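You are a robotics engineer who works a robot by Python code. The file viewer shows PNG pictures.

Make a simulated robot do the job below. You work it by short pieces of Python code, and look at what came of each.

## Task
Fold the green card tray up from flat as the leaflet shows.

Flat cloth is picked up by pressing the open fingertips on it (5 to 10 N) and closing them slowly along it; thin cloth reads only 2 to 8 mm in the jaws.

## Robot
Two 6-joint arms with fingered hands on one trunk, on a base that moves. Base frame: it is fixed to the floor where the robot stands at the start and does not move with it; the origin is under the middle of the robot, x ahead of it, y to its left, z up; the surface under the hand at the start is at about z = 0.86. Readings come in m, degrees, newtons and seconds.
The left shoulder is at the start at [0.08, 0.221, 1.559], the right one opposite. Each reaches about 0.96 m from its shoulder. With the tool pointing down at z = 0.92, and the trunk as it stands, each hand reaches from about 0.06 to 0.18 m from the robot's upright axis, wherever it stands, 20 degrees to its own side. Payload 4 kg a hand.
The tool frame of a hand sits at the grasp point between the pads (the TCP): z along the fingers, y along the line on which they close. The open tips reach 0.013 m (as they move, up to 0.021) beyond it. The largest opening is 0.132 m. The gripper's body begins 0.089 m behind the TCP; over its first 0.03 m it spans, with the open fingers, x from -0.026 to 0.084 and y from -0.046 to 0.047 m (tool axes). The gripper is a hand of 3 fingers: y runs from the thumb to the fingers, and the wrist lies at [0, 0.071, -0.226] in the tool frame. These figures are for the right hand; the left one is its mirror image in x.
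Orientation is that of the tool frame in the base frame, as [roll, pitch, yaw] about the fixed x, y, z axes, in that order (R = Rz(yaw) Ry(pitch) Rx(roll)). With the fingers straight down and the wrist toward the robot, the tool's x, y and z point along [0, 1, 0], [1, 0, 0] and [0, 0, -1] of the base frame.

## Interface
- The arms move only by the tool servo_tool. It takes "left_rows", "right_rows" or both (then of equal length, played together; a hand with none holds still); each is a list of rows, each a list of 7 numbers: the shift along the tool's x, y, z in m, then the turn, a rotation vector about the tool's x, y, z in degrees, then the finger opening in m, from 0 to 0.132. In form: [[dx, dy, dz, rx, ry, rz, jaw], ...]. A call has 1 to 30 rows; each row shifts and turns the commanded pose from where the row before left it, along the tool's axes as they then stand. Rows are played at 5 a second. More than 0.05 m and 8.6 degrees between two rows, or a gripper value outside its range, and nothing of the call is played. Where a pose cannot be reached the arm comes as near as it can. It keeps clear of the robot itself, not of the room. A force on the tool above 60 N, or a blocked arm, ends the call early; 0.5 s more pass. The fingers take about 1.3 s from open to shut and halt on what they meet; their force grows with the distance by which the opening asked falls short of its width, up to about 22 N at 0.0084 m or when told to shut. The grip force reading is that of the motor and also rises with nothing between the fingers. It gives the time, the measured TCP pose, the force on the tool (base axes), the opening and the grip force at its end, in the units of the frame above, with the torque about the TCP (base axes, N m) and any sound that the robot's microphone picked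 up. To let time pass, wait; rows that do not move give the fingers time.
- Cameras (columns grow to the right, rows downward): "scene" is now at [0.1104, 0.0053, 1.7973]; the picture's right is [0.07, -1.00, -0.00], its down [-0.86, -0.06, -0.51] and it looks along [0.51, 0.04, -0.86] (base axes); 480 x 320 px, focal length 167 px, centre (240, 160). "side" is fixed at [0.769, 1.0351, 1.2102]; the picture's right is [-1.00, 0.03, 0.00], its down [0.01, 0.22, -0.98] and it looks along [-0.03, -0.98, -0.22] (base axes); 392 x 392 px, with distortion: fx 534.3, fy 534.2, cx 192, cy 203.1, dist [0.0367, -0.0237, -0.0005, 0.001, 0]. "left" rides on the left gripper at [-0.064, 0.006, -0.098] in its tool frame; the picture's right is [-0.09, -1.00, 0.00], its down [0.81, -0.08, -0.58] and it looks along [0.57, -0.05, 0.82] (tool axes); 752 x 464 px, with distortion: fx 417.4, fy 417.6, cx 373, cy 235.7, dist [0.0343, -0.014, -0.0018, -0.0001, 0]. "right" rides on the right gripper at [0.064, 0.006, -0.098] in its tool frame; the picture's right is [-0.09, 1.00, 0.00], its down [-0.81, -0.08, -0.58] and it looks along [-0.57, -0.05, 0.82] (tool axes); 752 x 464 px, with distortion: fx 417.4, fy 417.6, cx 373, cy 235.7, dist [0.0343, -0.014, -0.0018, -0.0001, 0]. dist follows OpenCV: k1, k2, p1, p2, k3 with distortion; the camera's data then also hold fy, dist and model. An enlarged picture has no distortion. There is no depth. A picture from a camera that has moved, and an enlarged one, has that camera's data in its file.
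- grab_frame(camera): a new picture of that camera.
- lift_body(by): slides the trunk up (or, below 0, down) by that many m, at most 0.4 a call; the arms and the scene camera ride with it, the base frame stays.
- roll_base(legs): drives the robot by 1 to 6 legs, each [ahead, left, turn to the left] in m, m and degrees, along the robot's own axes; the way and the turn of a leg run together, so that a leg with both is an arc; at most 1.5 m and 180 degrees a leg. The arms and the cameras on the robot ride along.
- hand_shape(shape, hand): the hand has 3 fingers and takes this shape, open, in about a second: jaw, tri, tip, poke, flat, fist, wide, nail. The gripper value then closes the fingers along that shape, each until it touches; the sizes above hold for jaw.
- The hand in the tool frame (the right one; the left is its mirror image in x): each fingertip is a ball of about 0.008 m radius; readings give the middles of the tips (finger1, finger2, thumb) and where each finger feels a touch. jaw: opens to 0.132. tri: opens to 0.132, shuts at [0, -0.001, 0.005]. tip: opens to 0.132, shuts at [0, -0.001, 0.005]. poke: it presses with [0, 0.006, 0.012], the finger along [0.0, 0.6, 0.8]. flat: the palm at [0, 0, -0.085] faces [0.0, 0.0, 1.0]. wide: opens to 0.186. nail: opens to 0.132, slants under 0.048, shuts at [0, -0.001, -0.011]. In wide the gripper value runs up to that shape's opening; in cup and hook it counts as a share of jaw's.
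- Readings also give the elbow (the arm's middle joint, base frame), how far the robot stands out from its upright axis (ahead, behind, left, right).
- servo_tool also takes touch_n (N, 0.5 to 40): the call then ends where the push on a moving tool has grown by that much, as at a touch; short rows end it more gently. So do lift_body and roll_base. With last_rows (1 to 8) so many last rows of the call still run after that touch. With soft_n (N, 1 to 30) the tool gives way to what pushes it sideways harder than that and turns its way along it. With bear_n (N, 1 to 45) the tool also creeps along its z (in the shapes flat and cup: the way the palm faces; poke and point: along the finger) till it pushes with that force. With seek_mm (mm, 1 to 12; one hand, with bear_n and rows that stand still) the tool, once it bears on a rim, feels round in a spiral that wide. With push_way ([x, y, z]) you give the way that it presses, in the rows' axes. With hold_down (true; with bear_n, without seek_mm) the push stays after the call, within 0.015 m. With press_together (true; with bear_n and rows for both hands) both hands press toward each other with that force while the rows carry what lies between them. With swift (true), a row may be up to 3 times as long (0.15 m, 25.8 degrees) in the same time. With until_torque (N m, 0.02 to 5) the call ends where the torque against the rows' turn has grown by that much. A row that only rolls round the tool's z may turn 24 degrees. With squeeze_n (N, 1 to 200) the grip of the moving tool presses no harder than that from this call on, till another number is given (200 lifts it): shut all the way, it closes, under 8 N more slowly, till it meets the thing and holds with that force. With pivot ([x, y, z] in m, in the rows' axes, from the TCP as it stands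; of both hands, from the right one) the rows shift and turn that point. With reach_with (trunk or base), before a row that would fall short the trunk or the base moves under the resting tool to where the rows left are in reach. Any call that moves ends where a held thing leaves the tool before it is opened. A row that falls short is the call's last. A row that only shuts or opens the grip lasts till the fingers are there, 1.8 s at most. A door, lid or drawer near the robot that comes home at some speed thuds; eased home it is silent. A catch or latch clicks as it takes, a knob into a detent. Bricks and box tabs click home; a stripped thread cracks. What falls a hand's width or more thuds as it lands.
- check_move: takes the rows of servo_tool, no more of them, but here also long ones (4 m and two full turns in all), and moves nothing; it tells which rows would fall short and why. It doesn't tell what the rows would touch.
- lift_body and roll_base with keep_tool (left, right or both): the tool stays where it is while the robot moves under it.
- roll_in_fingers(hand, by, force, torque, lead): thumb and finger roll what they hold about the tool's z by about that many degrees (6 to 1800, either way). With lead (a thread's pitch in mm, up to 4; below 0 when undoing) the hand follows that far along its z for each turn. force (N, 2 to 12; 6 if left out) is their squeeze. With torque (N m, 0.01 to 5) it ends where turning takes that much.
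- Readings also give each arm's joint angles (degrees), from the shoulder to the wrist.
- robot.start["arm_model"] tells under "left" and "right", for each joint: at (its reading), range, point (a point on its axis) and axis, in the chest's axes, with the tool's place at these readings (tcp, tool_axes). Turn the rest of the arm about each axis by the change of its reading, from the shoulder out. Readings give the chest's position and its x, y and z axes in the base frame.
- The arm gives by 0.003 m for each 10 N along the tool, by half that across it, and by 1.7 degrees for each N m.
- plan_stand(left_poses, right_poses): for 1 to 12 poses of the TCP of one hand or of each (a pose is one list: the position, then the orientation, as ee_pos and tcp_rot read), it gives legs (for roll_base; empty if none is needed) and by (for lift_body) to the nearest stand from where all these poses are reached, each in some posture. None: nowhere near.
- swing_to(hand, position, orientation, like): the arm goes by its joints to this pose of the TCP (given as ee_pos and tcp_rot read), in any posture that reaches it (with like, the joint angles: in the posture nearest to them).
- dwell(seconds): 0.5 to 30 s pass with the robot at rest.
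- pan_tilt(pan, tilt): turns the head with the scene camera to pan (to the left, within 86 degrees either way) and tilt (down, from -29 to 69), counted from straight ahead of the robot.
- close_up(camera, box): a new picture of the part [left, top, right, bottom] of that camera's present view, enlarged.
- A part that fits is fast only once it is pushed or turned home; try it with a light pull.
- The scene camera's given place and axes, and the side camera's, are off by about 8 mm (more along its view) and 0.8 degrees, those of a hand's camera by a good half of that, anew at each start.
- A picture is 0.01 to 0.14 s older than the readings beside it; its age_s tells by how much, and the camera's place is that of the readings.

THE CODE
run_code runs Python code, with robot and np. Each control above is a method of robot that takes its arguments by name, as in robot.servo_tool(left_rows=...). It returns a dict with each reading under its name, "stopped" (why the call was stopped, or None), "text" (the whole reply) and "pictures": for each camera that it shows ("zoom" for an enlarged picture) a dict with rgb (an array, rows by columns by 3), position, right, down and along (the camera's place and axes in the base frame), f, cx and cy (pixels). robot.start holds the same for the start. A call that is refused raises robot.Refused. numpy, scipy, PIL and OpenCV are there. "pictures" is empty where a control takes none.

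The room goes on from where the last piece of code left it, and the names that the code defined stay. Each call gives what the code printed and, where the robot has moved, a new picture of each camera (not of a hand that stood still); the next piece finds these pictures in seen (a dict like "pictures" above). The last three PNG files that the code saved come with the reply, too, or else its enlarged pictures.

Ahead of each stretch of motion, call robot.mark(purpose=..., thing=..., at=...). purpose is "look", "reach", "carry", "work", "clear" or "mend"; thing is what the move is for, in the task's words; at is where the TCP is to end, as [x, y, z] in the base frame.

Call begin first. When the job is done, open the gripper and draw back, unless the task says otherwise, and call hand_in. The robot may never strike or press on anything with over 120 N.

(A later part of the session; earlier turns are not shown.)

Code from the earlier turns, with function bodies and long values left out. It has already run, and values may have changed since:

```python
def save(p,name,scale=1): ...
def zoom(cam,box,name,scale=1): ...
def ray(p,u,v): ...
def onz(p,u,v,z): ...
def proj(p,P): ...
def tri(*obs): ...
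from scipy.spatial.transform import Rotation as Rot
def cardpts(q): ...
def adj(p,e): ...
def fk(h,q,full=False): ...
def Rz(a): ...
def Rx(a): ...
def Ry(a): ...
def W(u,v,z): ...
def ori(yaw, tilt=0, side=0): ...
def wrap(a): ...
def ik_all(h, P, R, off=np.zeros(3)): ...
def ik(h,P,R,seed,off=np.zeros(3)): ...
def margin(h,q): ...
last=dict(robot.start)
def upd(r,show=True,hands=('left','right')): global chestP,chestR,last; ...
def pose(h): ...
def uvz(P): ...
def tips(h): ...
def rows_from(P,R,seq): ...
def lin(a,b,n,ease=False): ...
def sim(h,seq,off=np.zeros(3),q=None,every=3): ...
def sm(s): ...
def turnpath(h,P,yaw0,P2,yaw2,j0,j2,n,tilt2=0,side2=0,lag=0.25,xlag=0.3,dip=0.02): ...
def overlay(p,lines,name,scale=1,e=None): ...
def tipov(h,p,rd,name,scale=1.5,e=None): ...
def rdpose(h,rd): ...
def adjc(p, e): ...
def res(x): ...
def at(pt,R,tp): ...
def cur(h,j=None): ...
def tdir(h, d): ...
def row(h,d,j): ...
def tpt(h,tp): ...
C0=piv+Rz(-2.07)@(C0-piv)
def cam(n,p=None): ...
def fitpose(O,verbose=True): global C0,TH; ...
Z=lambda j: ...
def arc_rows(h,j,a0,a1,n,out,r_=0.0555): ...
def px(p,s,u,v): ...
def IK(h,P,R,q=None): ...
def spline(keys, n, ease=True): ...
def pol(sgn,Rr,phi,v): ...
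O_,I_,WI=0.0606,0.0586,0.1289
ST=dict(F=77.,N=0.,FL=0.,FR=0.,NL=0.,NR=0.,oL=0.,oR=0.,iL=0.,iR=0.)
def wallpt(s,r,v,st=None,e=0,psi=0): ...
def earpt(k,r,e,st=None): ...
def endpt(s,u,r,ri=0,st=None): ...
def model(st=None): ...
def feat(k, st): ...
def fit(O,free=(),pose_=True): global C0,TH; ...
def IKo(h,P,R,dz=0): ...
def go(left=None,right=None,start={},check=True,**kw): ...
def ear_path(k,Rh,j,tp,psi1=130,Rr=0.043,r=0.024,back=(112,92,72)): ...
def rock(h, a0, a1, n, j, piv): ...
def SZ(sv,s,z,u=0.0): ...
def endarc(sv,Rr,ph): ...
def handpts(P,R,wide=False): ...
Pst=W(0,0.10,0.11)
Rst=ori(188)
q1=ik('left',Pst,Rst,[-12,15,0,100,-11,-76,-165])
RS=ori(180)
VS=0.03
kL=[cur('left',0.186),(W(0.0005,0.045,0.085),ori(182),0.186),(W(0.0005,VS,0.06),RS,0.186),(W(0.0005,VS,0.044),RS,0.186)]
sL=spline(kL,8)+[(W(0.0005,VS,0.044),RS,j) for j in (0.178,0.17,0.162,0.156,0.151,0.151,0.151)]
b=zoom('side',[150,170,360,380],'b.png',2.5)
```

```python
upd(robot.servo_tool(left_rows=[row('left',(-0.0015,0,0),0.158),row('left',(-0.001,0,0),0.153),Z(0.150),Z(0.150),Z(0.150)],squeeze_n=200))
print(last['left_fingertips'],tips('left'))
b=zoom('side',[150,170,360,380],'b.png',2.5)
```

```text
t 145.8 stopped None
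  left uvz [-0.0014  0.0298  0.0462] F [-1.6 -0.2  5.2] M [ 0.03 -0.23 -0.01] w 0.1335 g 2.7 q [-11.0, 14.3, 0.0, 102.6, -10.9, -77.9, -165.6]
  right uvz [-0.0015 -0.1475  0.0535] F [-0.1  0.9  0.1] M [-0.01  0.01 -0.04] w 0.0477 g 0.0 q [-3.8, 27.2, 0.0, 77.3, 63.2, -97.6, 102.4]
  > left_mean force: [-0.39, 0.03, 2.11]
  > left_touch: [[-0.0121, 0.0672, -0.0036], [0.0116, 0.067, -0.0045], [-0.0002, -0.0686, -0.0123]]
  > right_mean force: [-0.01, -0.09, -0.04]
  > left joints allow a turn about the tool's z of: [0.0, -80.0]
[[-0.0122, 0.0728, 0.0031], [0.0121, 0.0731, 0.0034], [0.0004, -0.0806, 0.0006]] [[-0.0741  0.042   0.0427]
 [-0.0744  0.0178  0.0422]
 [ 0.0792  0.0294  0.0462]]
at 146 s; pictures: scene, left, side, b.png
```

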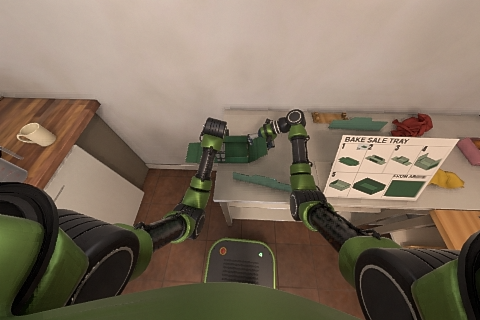

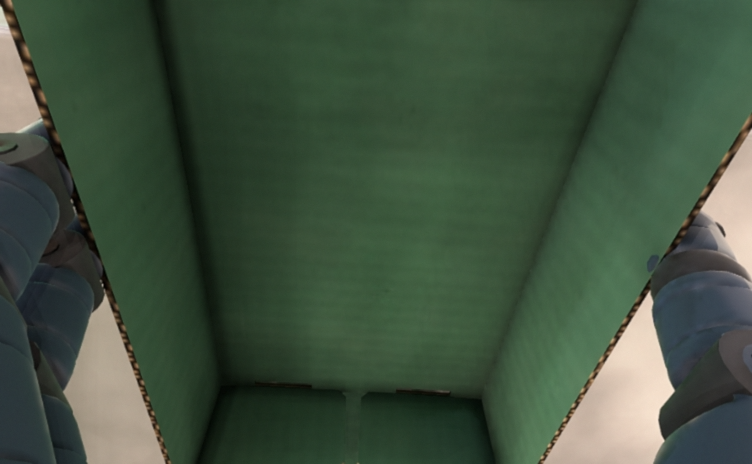

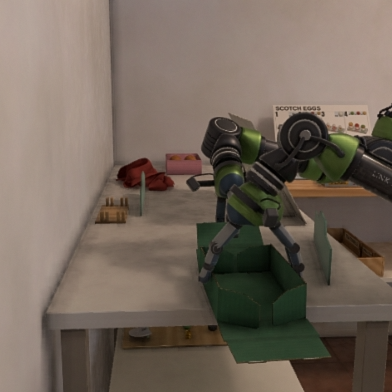

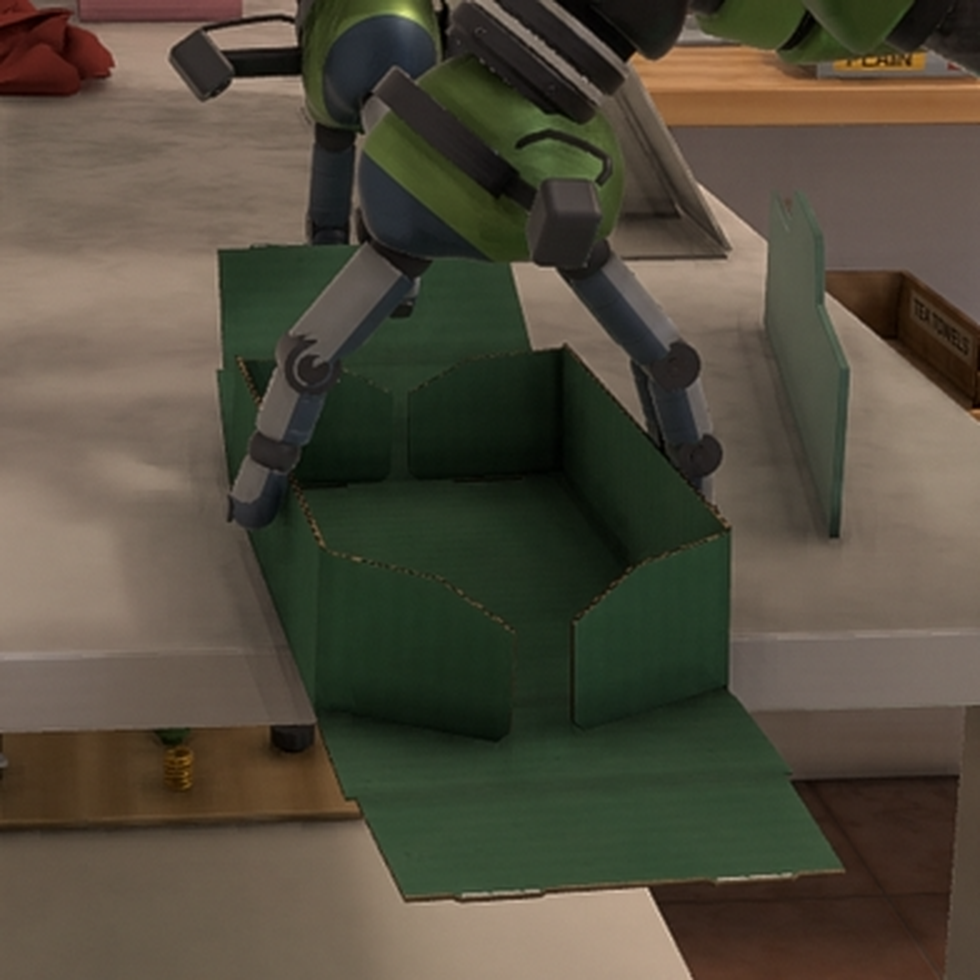

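```python
fit([('side',b,2.5,{'wallFR':(237,357),'wallNR':(567,345),'wallFL':(322,543),'wallNL':(731,527),'tipFL':(405,898),'tipNL':(844,869),'baseNL':(727,688),'baseFL':(318,712)}),
('left',seen['left'],1,{'siNR':(312,385),'soFR':(450,392),'soNR':(255,381),'siFR':(396,390)})],free=('F','N','oL'))
CARRY=0.09; n=16
dv=lambda d:W(0,d,0)-W(0,0,0)
cL=cur('left',0.150); cR=cur('right',0.048)
sL=[];sR=[]
for i in range(1,n+1):
    s=i/n; e=sm(min(1,s*1.15)); ph=34+(91-34)*(0.5*s+0.5*sm(s))
    R_=ori(-90,np.interp(ph,[34,90],[22,30])); j=float(np.interp(ph,[34,90],[0.048,0.042]))
    fm=np.array([0,0.008+j/2,-0.0105])
    sL.append((cL[0]+dv(-CARRY*e),cL[1],0.150))
    sR.append((at(endarc(-1,np.interp(ph,[34,60],[0.09,0.085]),ph),R_,fm)+dv(-CARRY*e),R_,j))
print([uvz(s_[0]).round(3).tolist() for s_ in sR[::3]])
robot.mark(purpose='work',thing='right end wall of the tray',at=sR[-1][0].tolist())
go(left=sL,right=sR); cmdR=sR[-1]; cmdL=sL[-1]
C0=C0+dv(-CARRY)
print(tips('right'),tips('left'))
b=zoom('side',[170,190,330,350],'b.png',2.5)
a=zoom('scene',[215,115,300,180],'a.png',2)
```

```text
[0.6588 0.1811 0.    ] 5.57 {'F': np.float64(92.7), 'N': np.float64(91.6), 'oL': np.float64(-0.1)} res mm [-0.4  0.3 -0.5  0.8  0.4  1.9  0.7  1.6 -0.9 -0.4  1.3  0.5  0.8  0.1 -1.6 -1.1 -0.3  0.4 -1.   0.5  0.9  1.1 -0.3  0. ]
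[[0.001, -0.147, 0.056], [0.001, -0.153, 0.067], [0.001, -0.165, 0.077], [0.001, -0.175, 0.086], [0.001, -0.175, 0.09], [0.001, -0.165, 0.091]]
t 149.4 stopped None
  left uvz [ 0.0006 -0.0559  0.0463] F [-0.5  2.   3.1] M [-0.03 -0.25  0.07] w 0.132 g 0.8 q [-21.3, 19.0, 0.0, 95.9, -17.5, -78.3, -155.8]
  right uvz [ 0.0034 -0.1652  0.0917] F [ 1.7 -1.8  0.4] M [-0.02  0.   -0.02] w 0.0426 g 0.1 q [0.6, 28.6, 0.0, 77.9, 71.7, -101.2, 103.4]
  > left_touch: [[-0.0117, 0.0663, -0.0035], [0.0106, 0.0653, -0.0028], [0.0006, -0.07, -0.0116]]
  > right_touch: [[0.0103, 0.0263, -0.0015], [-0.0117, 0.0264, -0.0018], -]
  > left joints allow a turn about the tool's z of: [10.0, -80.0]
  > right joints allow a turn about the tool's z of: [70.0, -20.0]
[[ 0.0156 -0.1067  0.0871]
 [-0.0091 -0.1075  0.0867]
 [ 0.0044 -0.0554  0.1169]] [[-0.0721  0.0467  0.0429]
 [-0.0725  0.0224  0.0424]
 [ 0.0817  0.0338  0.0467]]
at 149 s; pictures: scene, right, left, side, b.png, a.png
```

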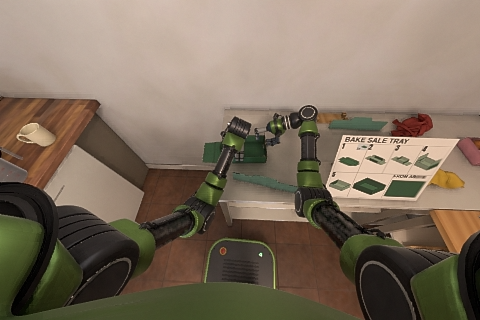

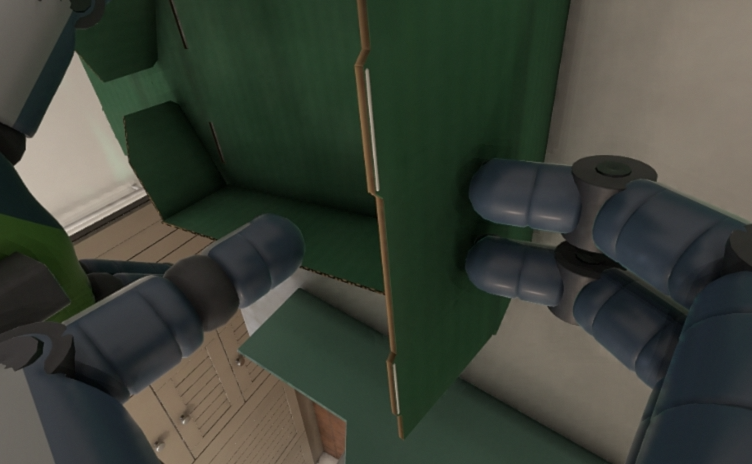

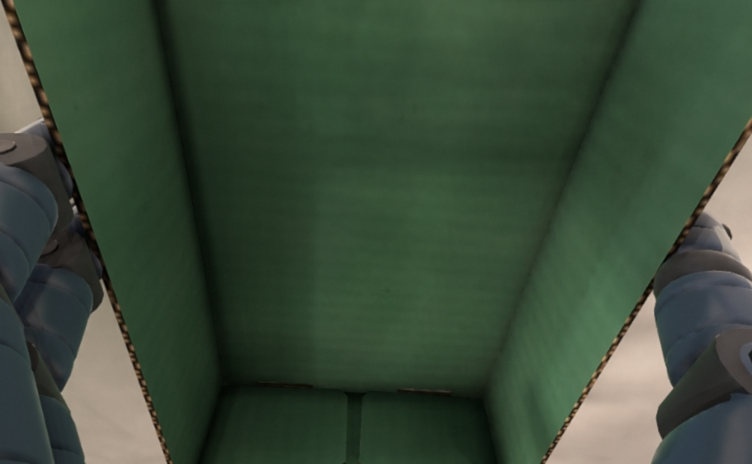

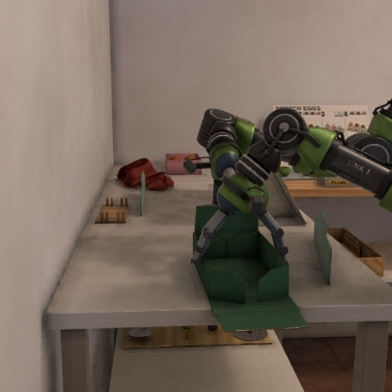

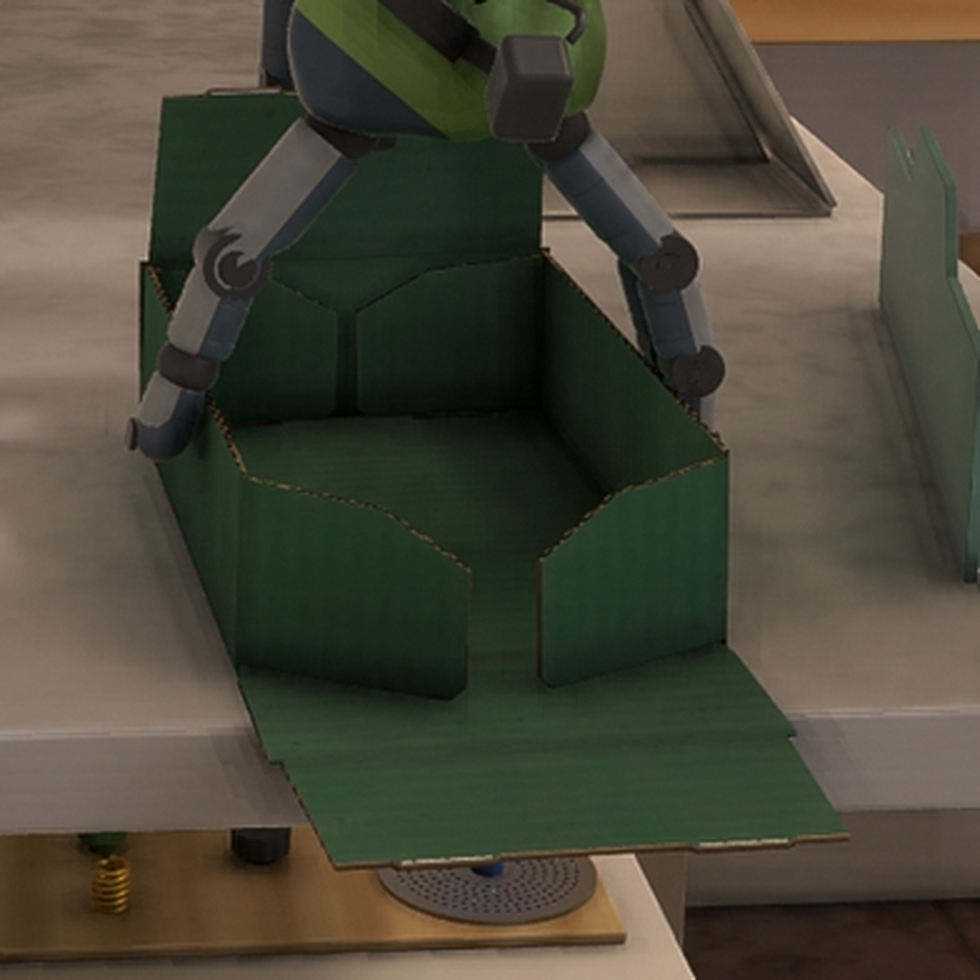

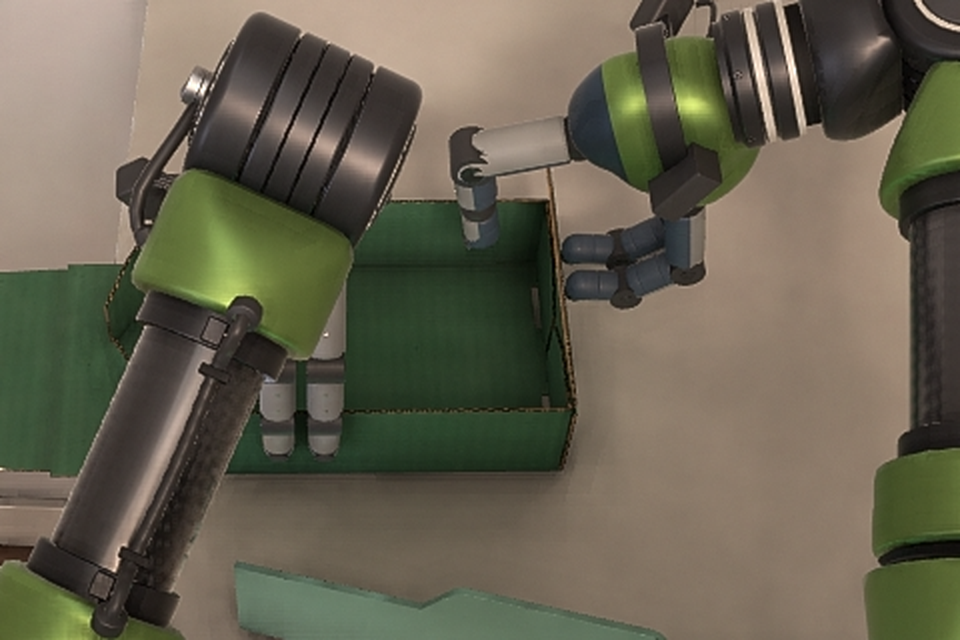

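```python
ST.update(oR=87,iR=22,FR=92,NR=92)
fit([('side',b,2.5,{'wallFR':(148,263),'wallNR':(546,253),'wallFL':(243,471),'wallNL':(729,452),'tipFL':(335,866),'tipNL':(849,835),'baseNL':(727,643),'baseFL':(238,665),'tipFR':(161,97)}),
('right',seen['right'],1,{'tipNR':(402,438),'siFL':(186,49),'siNL':(211,123),'baseNL':(228,187),'wallNL':(166,223)}),
('left',seen['left'],1,{'siNR':(314,386),'soFR':(451,392),'soNR':(257,381),'siFR':(398,390)}),
('scene',a,2,{'wallNR':(568,408),'wallFR':(548,200),'soFR':(535,288),'siFR':(537,327)})],free=('F','N','oR','iR'))
print(endpt('R',0,O_),endpt('R',0,O_,I_),tips('right'))
X,e=tri(px(cam('side',b),2.5,140,262),px(cam('scene',a),2,552,200)); print('ocF',uvz(X),e)
X,e=tri(px(cam('right'),1,496,335),px(cam('side',b),2.5,549,248)); print('ocN',uvz(X),e)
X,e=tri(px(cam('right'),1,402,438),px(cam('scene',a),2,569,347)); print('tipN',uvz(X),e)
```

```text
[0.668  0.0943 0.    ] 5.72 {'F': np.float64(92.1), 'N': np.float64(93.0), 'oR': np.float64(84.3), 'iR': np.float64(23.3)} res mm [-0.6  1.9 -0.8  1.3 -0.1  1.8 -0.4  2.1 -1.2  0.6  1.4  1.4  0.6  1.1 -1.4  1.1 -0.   0.3 -0.1  0.3  0.1  0.8 -0.3  0.7  0.9  0.3 -1.  -0.   0.  -1.3  0.3
 -0.6  1.1 -0.1  0.3 -1.1  2.4  2.   0.9  0.8  0.6 -0.6  1.8  0.7]
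[ 0.     -0.1098  0.0613] [ 0.     -0.0921  0.1172] [[ 0.0146 -0.1094  0.0871]
 [-0.0101 -0.1102  0.0867]
 [ 0.0035 -0.0582  0.1169]]
ocF [ 0.0688 -0.1052  0.058 ] [np.float64(0.0009600438079296708), np.float64(0.000960043807929267)]
ocN [-0.069  -0.1059  0.0591] [np.float64(1.1964293050504239e-05), np.float64(1.1964293050682409e-05)]
tipN [-0.0673 -0.0925  0.1157] [np.float64(0.0013027726278974313), np.float64(0.0013027726278973819)]
at 149 s; pictures: none, as the robot has not moved
```

```python
def pinchpose(sv,F,T,u=0.0):
    # F, T: (s,z) of the finger balls and the thumb ball; nail shape
    F=np.array(F);T=np.array(T); d=T-F; sep=np.linalg.norm(d); j=max(0.0,sep-0.016)
    tl=np.degrees(np.arctan2(d[1],-d[0]))-np.degrees(0.0007/sep)
    R_=ori(90*sv,tl); zt=float(np.interp(j,[0,0.042,0.048,0.054],[-0.011,-0.012,-0.0105,-0.0075]))
    m=(F+T)/2
    return (at(SZ(sv,m[0],m[1],u),R_,np.array([0,0,zt])),R_,j)
def onpanel(be,d,n):
    b_=np.radians(be); H=np.array([np.interp(be,[0,180],[0.002,-0.0023]),0.0592])
    return H+d*np.array([-np.sin(b_),np.cos(b_)])+n*np.array([np.cos(b_),np.sin(b_)])
def fromF(F,tl,sep): return np.array(F)+sep*np.array([-np.cos(np.radians(tl)),np.sin(np.radians(tl))])
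def rollover(sv,u=0.0):
    K=[]
    for be,d,tl,sep in [(24,.0255,31,.058),(34,.025,32,.058),(44,.024,33,.057),(53,.023,34,.055),(60,.022,34,.049),(65,.0215,34,.040),(67,.021,31,.031),(68,.021,27,.024),(69,.021,23,.021)]:
        F=onpanel(be,d,np.interp(be,[20,65],[0.0095,0.0108])); K.append((F,fromF(F,tl,sep)))
    for be,F in [(71,(-0.010,0.0752)),(73,(-0.003,0.0735)),(76,(0.004,0.0715)),(79,(0.010,0.067)),(82,(0.0135,0.061)),(86,(0.0145,0.055)),(91,(0.0145,0.051))]:
        K.append((np.array(F),onpanel(be,0.040,0.011)))
    return K
K=rollover(-1)
sR=[pinchpose(-1,F,T,0.001) for F,T in K]
for (F,T),s_ in zip(K,sR): print(F.round(4),T.round(4),round(s_[2],4),round(np.degrees(np.arctan2((T-F)[1],-(T-F)[0]))))
robot.mark(purpose='work',thing='right inner wall of the tray',at=sR[-1][0].tolist())
go(right=sR+[sR[-1]]*2); cmdR=sR[-1]
print(tips('right'))
b=zoom('side',[170,190,330,350],'b.png',2.5)
a=zoom('scene',[225,120,290,170],'a.png',2)
```

```text
[-0.0002  0.0864] [-0.0499  0.1163] 0.042 31
[-0.0046  0.0855] [-0.0538  0.1162] 0.042 32
[-0.0084  0.0835] [-0.0562  0.1146] 0.041 33
[-0.0113  0.0814] [-0.0569  0.1121] 0.039 34
[-0.0132  0.0794] [-0.0538  0.1068] 0.033 34
[-0.0145  0.0781] [-0.0476  0.1004] 0.024 34
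[-0.0147  0.0773] [-0.0413  0.0933] 0.015 31
[-0.015   0.0771] [-0.0364  0.088 ] 0.008 27
[-0.0154  0.0768] [-0.0347  0.085 ] 0.005 23
[-0.01    0.0752] [-0.0339  0.0826] 0.0091 17
[-0.003   0.0735] [-0.0348  0.0814] 0.0168 14
[0.004  0.0715] [-0.036   0.0796] 0.0248 11
[0.01  0.067] [-0.0371  0.0776] 0.0322 13
[0.0135 0.061 ] [-0.038   0.0757] 0.0376 16
[0.0145 0.055 ] [-0.0392  0.073 ] 0.0406 18
[0.0145 0.051 ] [-0.0404  0.0695] 0.0419 19
t 151.8 stopped stopped in row 10 (right hand): the held thing left the tool; the commanded pose is now the measured one
  left uvz [0.0003 0.0298 0.0456] F [-0.4  1.4  0.3] M [-0.01 -0.11  0.05] w 0.132 g 0.3 q [-21.4, 18.9, 0.0, 96.1, -17.7, -78.2, -155.7]
  right uvz [-0.0003 -0.0753  0.0725] F [-0.4 -0.3  0. ] M [-0.01 -0.03  0.01] w 0.0032 g 17.1 q [-1.2, 27.9, 0.0, 78.0, 66.7, -100.4, 102.6]
  > left_touch: [[-0.0116, 0.0651, -0.0026], [0.0119, 0.0662, -0.0028], [0.0003, -0.0702, -0.0113]]
  > right_touch: [[0.009, 0.0027, -0.011], -, -]
  > right joints allow a turn about the tool's z of: [70.0, -20.0]
  > stopped in row 10 (right hand): the held thing left the tool; the commanded pose is now the measured one
[[ 0.0118 -0.0866  0.0826]
 [-0.0128 -0.0869  0.0834]
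 [-0.0003 -0.0792  0.0908]]
at 152 s; pictures: scene, right, side, b.png, a.png
```

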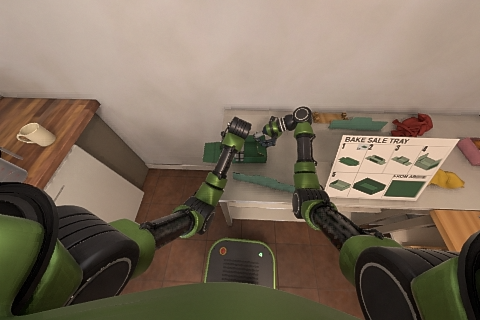

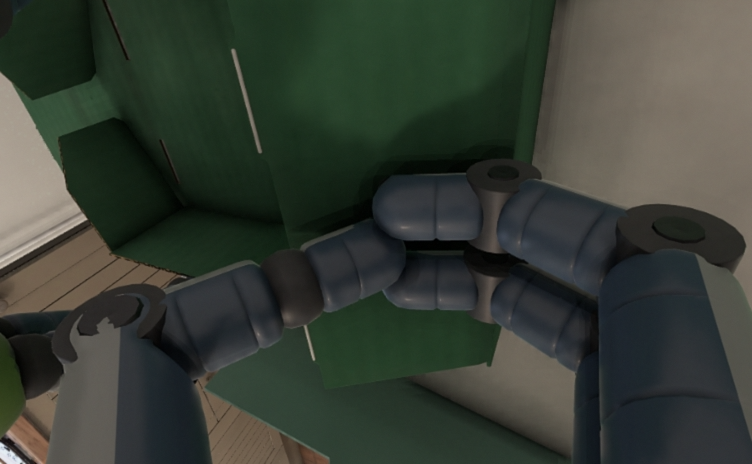

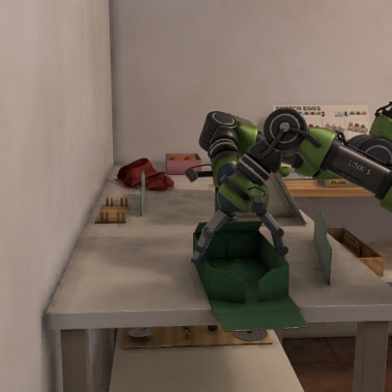

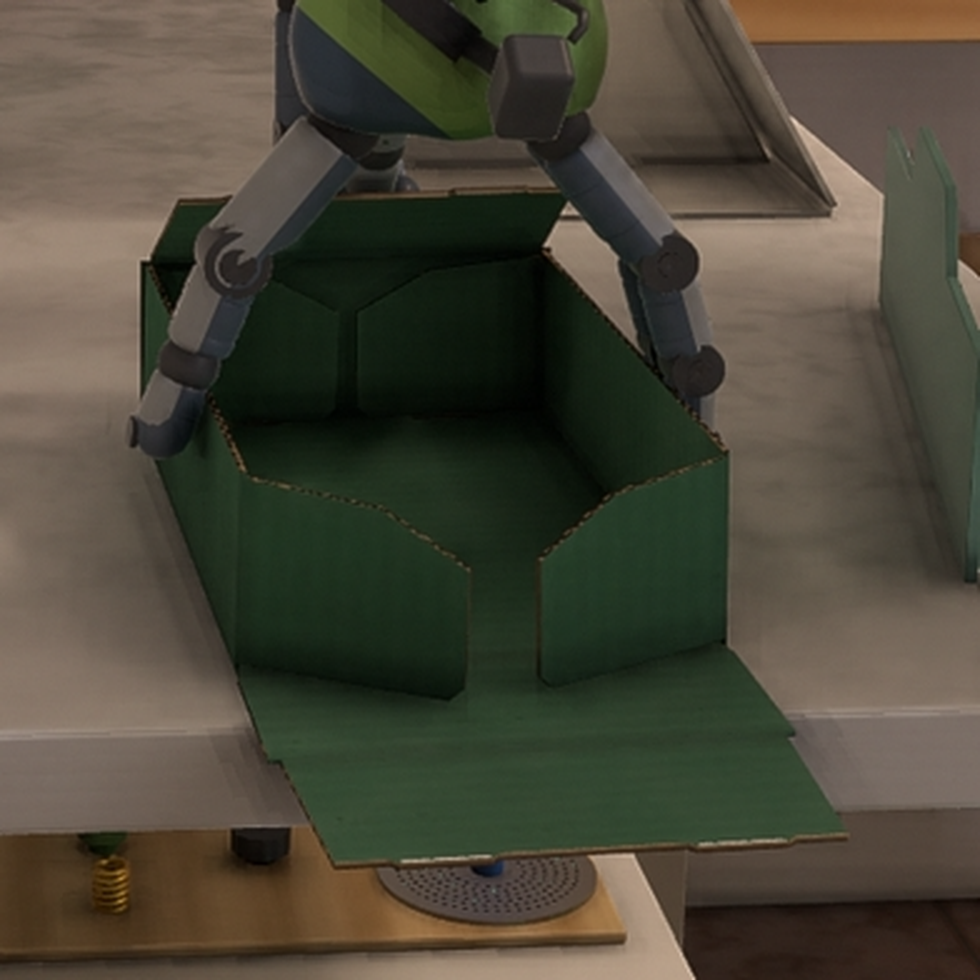

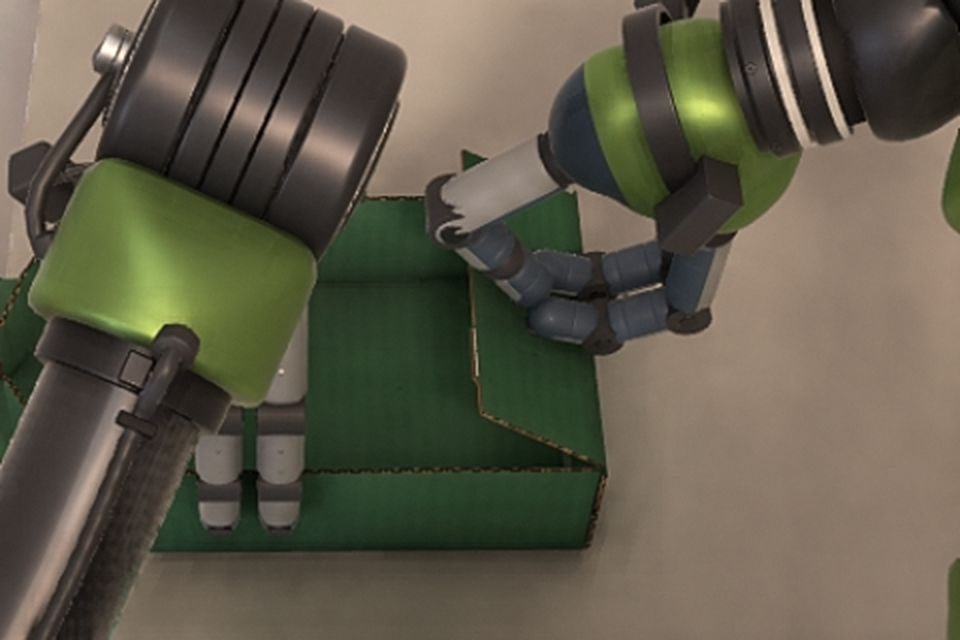

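```python
X,e=tri(px(cam('right'),1,323,388),px(cam('side',b),2.5,565,194),px(cam('scene',a),2,482,413)); print('tipN',uvz(X),e)
X,e=tri(px(cam('side',b),2.5,177,201),px(cam('scene',a),2,463,152)); print('tipF',uvz(X),e)
X,e=tri(px(cam('right'),1,491,365),px(cam('side',b),2.5,549,248),px(cam('scene',a),2,605,472)); print('ocN',uvz(X),e)
print(last['right_fingertips'],pose('right')[1].T@np.array([0,0,-1.]))
d=zoom('right',[340,130,620,400],'d.png',1.6)
```

```text
tipN [-0.0621 -0.0556  0.0924] [np.float64(0.0020521825727922373), np.float64(0.0020967667050714495), np.float64(0.0006418540226457933)]
tipF [ 0.0637 -0.0562  0.0917] [np.float64(0.0004739538388567369), np.float64(0.0004739538388566129)]
ocN [-0.0688 -0.1058  0.0593] [np.float64(0.0008479643708734598), np.float64(0.00020520250231172962), np.float64(0.0007906429485092095)]
[[0.0121, 0.0059, -0.0139], [-0.0125, 0.0059, -0.0148], [-0.0001, -0.0042, -0.0182]] [0.0017 0.4226 0.9063]
at 152 s; pictures: d.png
```

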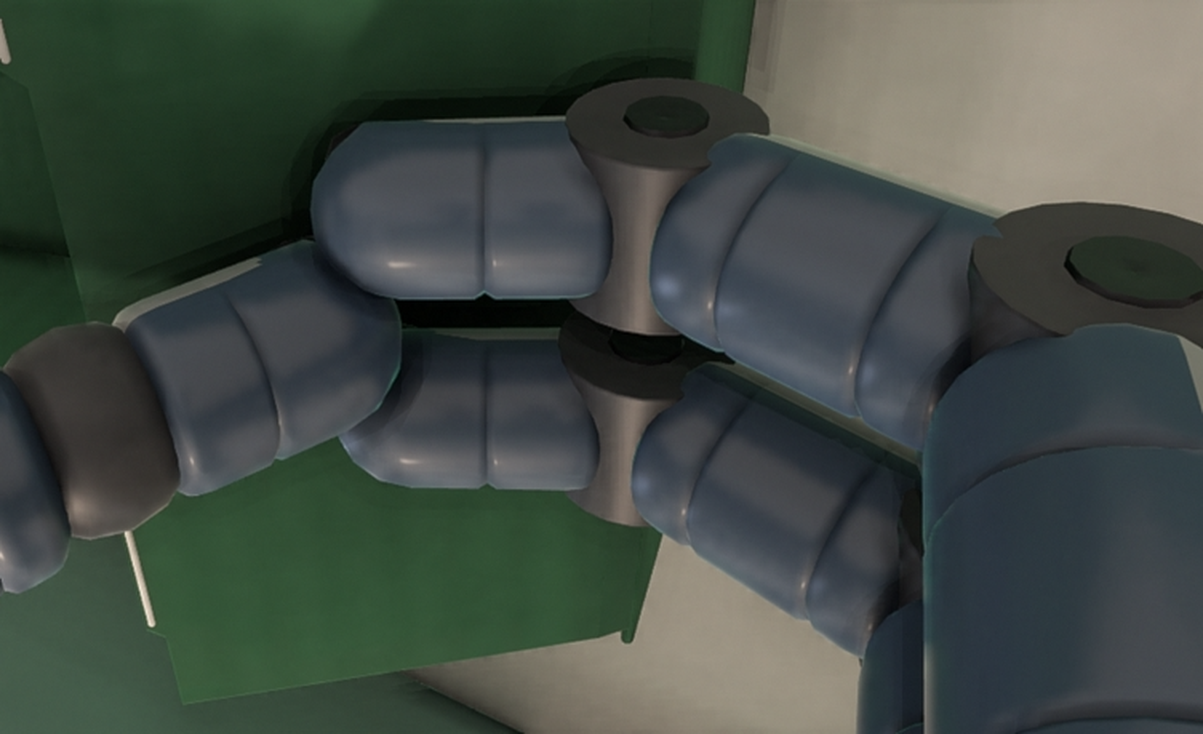

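```python
K=[((-0.0155,0.0795),(-0.0335,0.0895)),((-0.0145,0.0768),(-0.0347,0.0855))]
for be,F in [(71,(-0.009,0.0752)),(73,(-0.002,0.0735)),(76,(0.005,0.0715)),(79,(0.011,0.067)),(83,(0.0145,0.061)),(88,(0.0155,0.054))]:
    K.append((F,onpanel(be,0.040,0.011)))
sR=[pinchpose(-1,F,T,0.001) for F,T in K]
j0=sR[-1][2]; print(j0)
for zt,tl in [(0.066,17),(0.059,14),(0.052,11),(0.046,8),(0.040,6),(0.035,5)]:
    sep=j0+0.016; F=np.array([0.0152,zt-sep*np.sin(np.radians(tl))]); T=fromF(F,tl,sep)
    p=pinchpose(-1,F,T,0.001); sR.append((p[0],p[1],j0)); print(F,T)
robot.mark(purpose='work',thing='right inner wall of the tray',at=sR[-1][0].tolist())
go(right=sR+[sR[-1]]*2); cmdR=sR[-1]
print(tips('right'))
b=zoom('side',[170,190,330,350],'b.png',2.5)
a=zoom('scene',[225,120,290,170],'a.png',2)
```

```text
0.04192888785092551
[0.0152 0.0491] [-0.0402  0.066 ]
[0.0152 0.045 ] [-0.041  0.059]
[0.0152 0.0409] [-0.0417  0.052 ]
[0.0152 0.0379] [-0.0422  0.046 ]
[0.0152 0.0339] [-0.0424  0.04  ]
[0.0152 0.03  ] [-0.0425  0.035 ]
t 155.2 stopped None
  left uvz [0.0002 0.03   0.0456] F [-0.4  0.  -0.6] M [ 0.02 -0.12  0.  ] w 0.132 g 0.3 q [-21.4, 18.9, 0.0, 96.1, -17.7, -78.2, -155.7]
  right uvz [ 0.0034 -0.0877  0.0205] F [-0.6 -0.4  0.8] M [0.04 0.02 0.  ] w 0.0411 g 0.0 q [-7.2, 27.9, 0.0, 76.8, 45.4, -99.3, 101.2]
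  > left_mean force: [-0.55, -0.34, -0.08]
  > left_touch: [[-0.0118, 0.0652, -0.0026], [0.011, 0.0655, -0.0038], [0.0004, -0.0706, -0.0107]]
  > right_mean force: [0.03, 0.48, 1.53]
  > right_touch: [-, -, [-0.0002, -0.0243, -0.0055]]
  > right joints allow a turn about the tool's z of: [70.0, -30.0]
[[ 0.0156 -0.1176  0.0291]
 [-0.0085 -0.1182  0.0292]
 [ 0.0035 -0.0591  0.0351]]
at 155 s; pictures: scene, right, side, b.png, a.png
```

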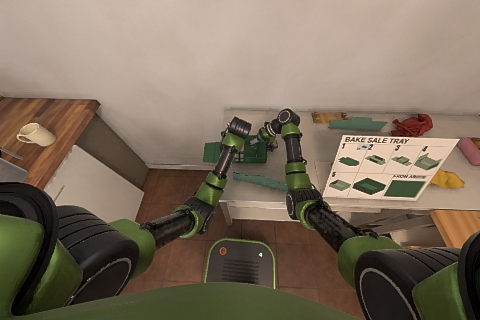

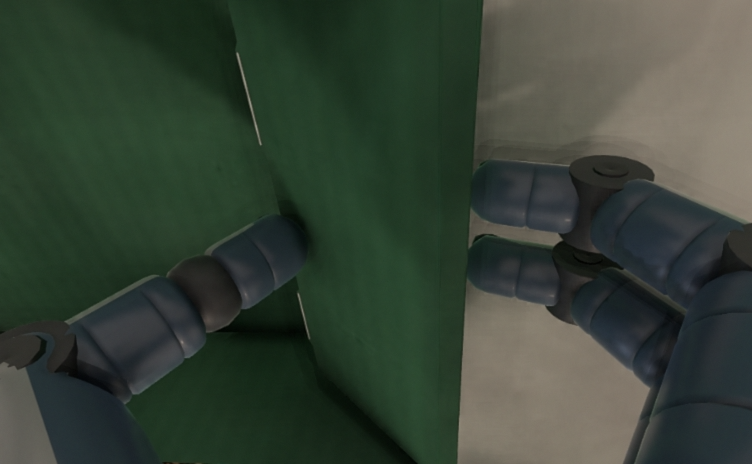

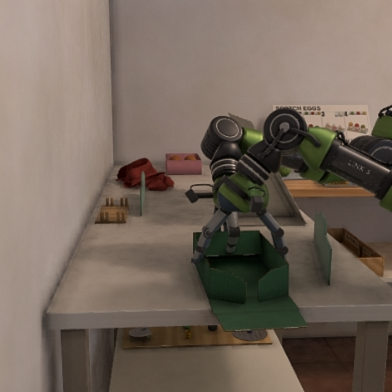

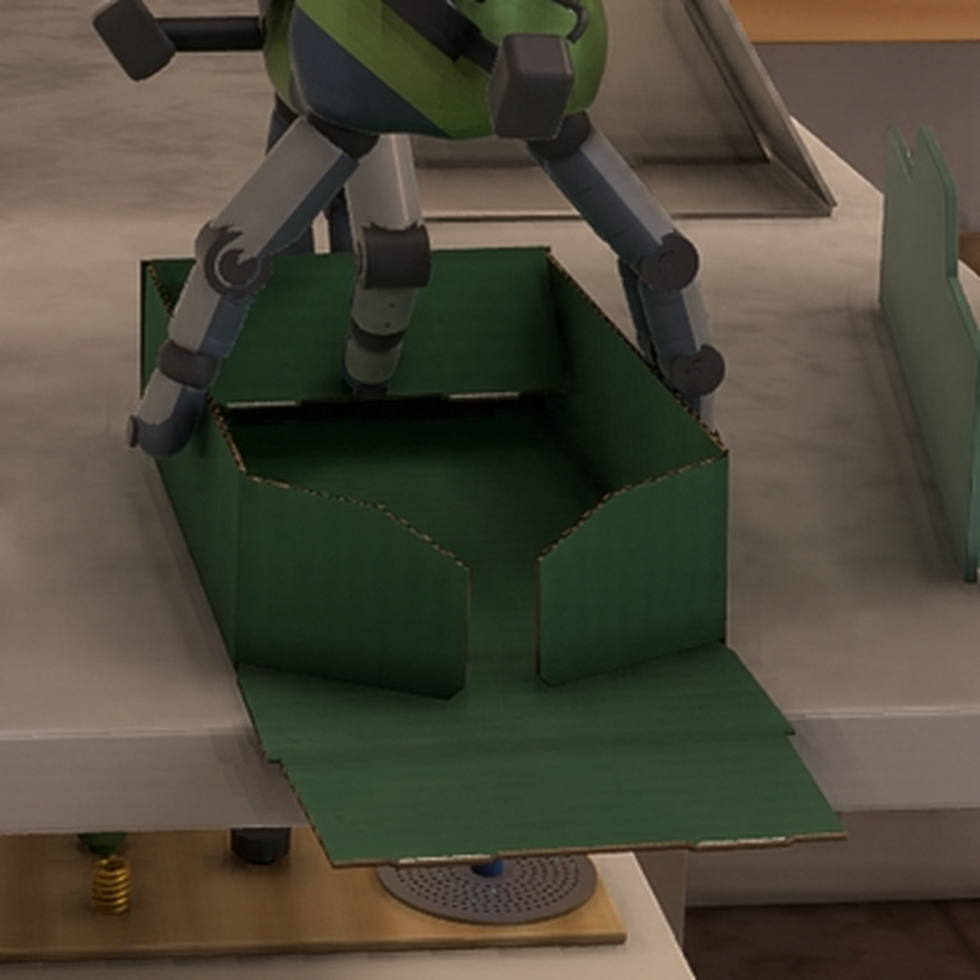

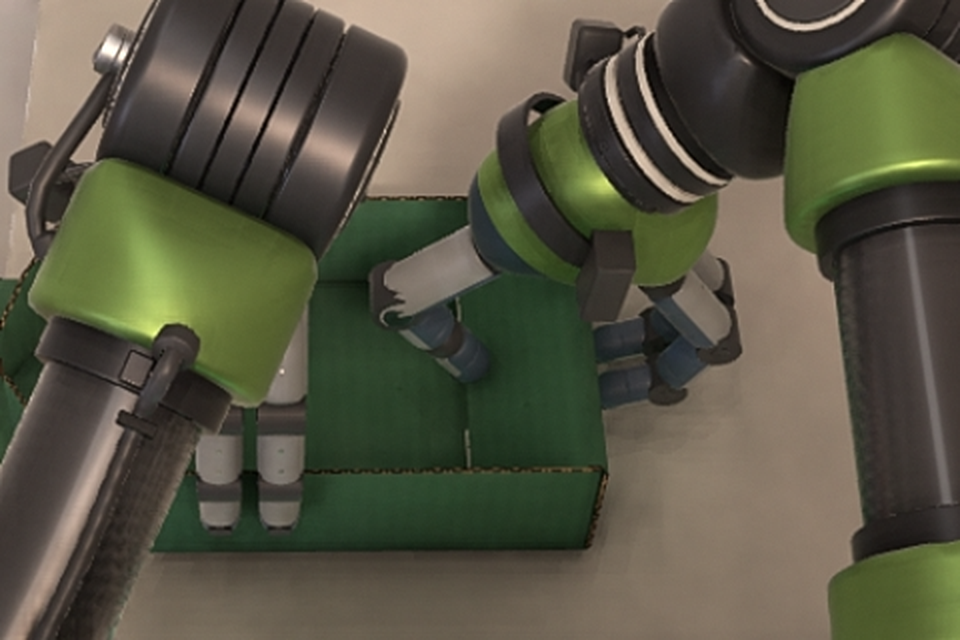

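```python
K=[((0.0145,0.028),(-0.037,0.0315)),((0.014,0.026),(-0.030,0.028)),((0.0135,0.0245),(-0.023,0.0255)),((0.013,0.023),(-0.017,0.024)),((0.012,0.022),(-0.012,0.0228)),((0.010,0.0215),(-0.009,0.0222))]
sR=[pinchpose(-1,F,T,0.002) for F,T in K]; print([round(s_[2],4) for s_ in sR])
robot.mark(purpose='work',thing='right inner wall of the tray',at=sR[-1][0].tolist())
r=go(right=sR+[sR[-1]]*3); cmdR=sR[-1]
print(tips('right'),last['right_fingertips'])
b=zoom('side',[180,210,300,330],'b.png',2.5)
d=zoom('left',[200,330,520,464],'d.png',1.5)
```

```text
[np.float64(0.0356), np.float64(0.028), np.float64(0.0205), np.float64(0.014), np.float64(0.008), np.float64(0.003)]
t 157.6 stopped None
  left uvz [0.0002 0.0301 0.0458] F [ 0.5 -2.5  2.3] M [-0.01 -0.11 -0.01] w 0.132 g 0.6 q [-21.3, 18.9, 0.0, 96.1, -17.6, -78.2, -155.7]
  right uvz [-0.001  -0.1043  0.0109] F [-0.9  2.8 -1. ] M [-0.04  0.02  0.02] w 0.0186 g 13.8 q [-7.4, 27.4, 0.0, 76.9, 40.5, -99.8, 100.3]
  > left_mean force: [-0.2, -1.74, 1.38]
  > left_touch: [[-0.012, 0.0662, -0.0038], [0.0123, 0.0658, -0.0035], [-0.0008, -0.0703, -0.0109]]
  > right_mean force: [-0.26, 1.58, -0.53]
  > right_touch: [-, -, [0.0003, -0.006, -0.0147]]
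  > right joints allow a turn about the tool's z of: [70.0, -30.0]
[[ 0.0107 -0.1185  0.0239]
 [-0.0127 -0.1179  0.0237]
 [-0.0015 -0.0903  0.0278]] [[0.0117, 0.0142, -0.013], [-0.0117, 0.0136, -0.0128], [-0.0005, -0.014, -0.0169]]
at 158 s; pictures: scene, right, side, b.png, d.png
```

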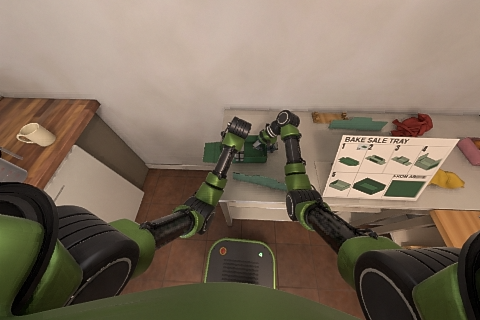

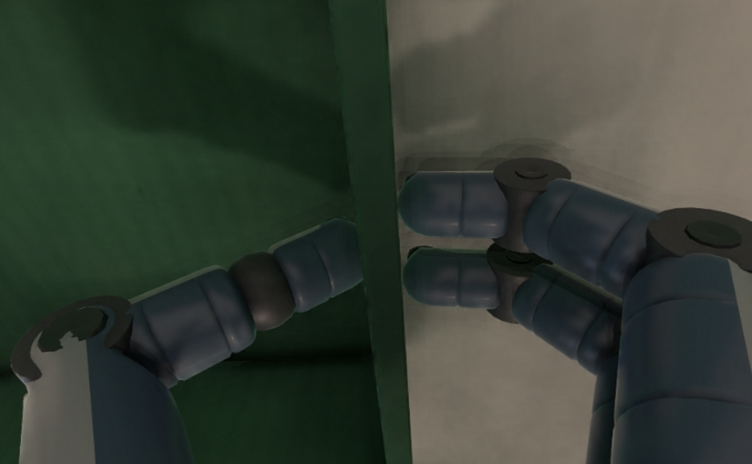

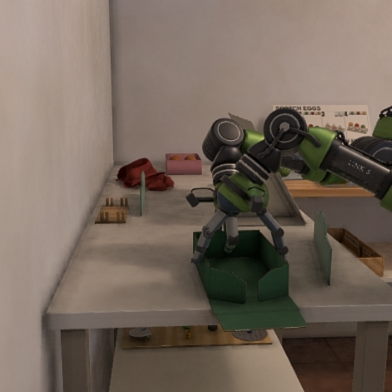

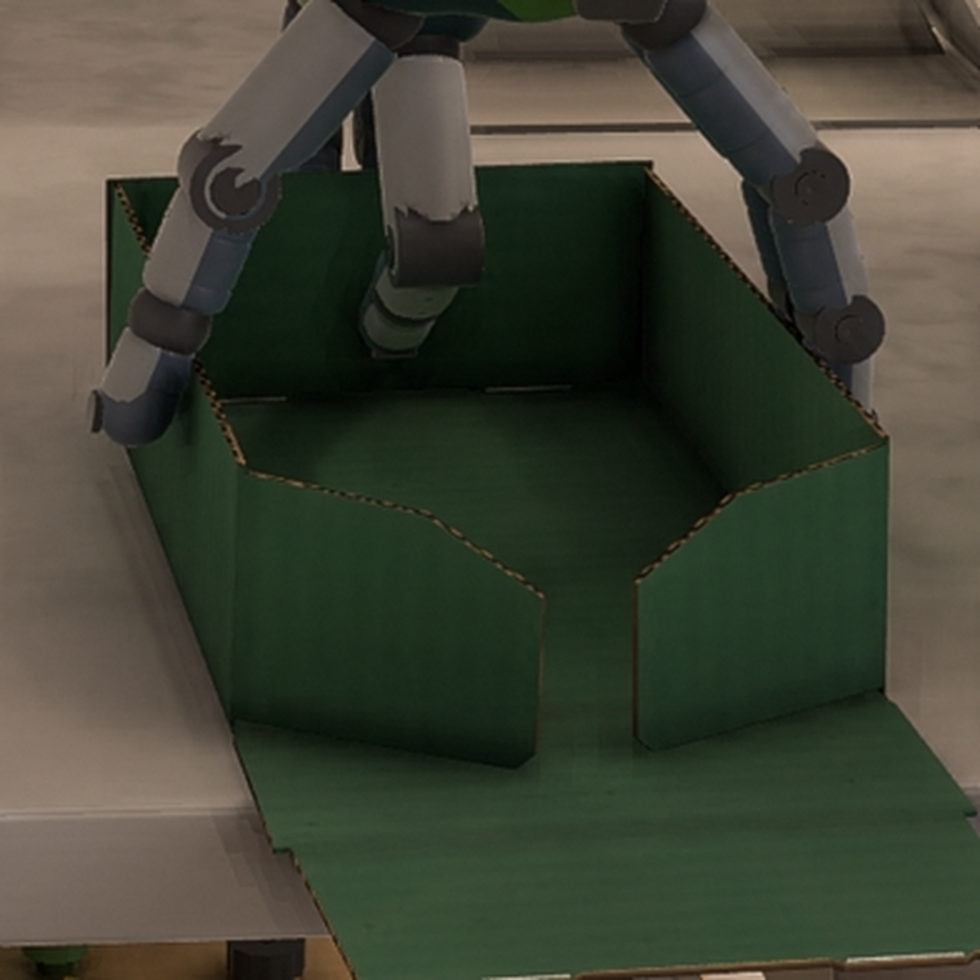

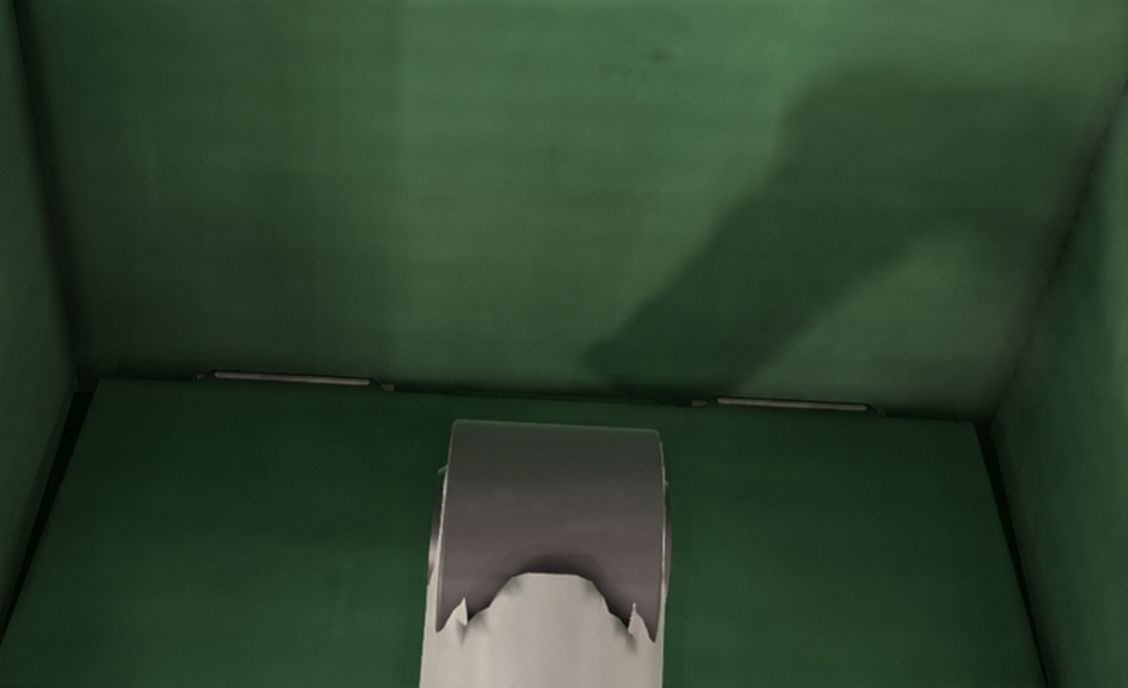

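```python
r=upd(robot.servo_tool(right_rows=[Z(0.0)]*4))
print(tips('right'),last['right_fingertips'])
b=zoom('side',[180,210,300,330],'b.png',2.5)
d=zoom('left',[200,330,520,464],'d.png',1.5)
```

```text
t 158.9 stopped None
  left uvz [0.0002 0.03   0.0455] F [ 0.  -3.8  1.9] M [ 0.03 -0.12  0.  ] w 0.132 g 0.2 q [-21.4, 18.9, 0.0, 96.0, -17.7, -78.2, -155.7]
  right uvz [-0.0009 -0.1041  0.0113] F [-0.3  2.7  0.6] M [-0.12 -0.05  0.07] w 0.0065 g 22.1 q [-7.5, 27.4, 0.0, 77.0, 40.4, -99.8, 100.4]
  > left_mean force: [0.38, -2.33, 1.94]
  > left_touch: [[-0.0125, 0.066, -0.0029], [0.012, 0.0656, -0.0025], [-0.0003, -0.0701, -0.011]]
  > right_mean force: [-0.26, 2.02, 0.09]
  > right_touch: [[0.0121, 0.0037, -0.0107], [-0.0109, 0.003, -0.0095], [0.0001, -0.002, -0.015]]
  > right joints allow a turn about the tool's z of: [70.0, -30.0]
[[ 0.0109 -0.1136  0.0235]
 [-0.0127 -0.1134  0.0237]
 [-0.0012 -0.0952  0.0256]] [[0.0119, 0.0095, -0.0121], [-0.0117, 0.0093, -0.0124], [-0.0002, -0.0088, -0.0143]]
at 159 s; pictures: scene, right, side, b.png, d.png
```

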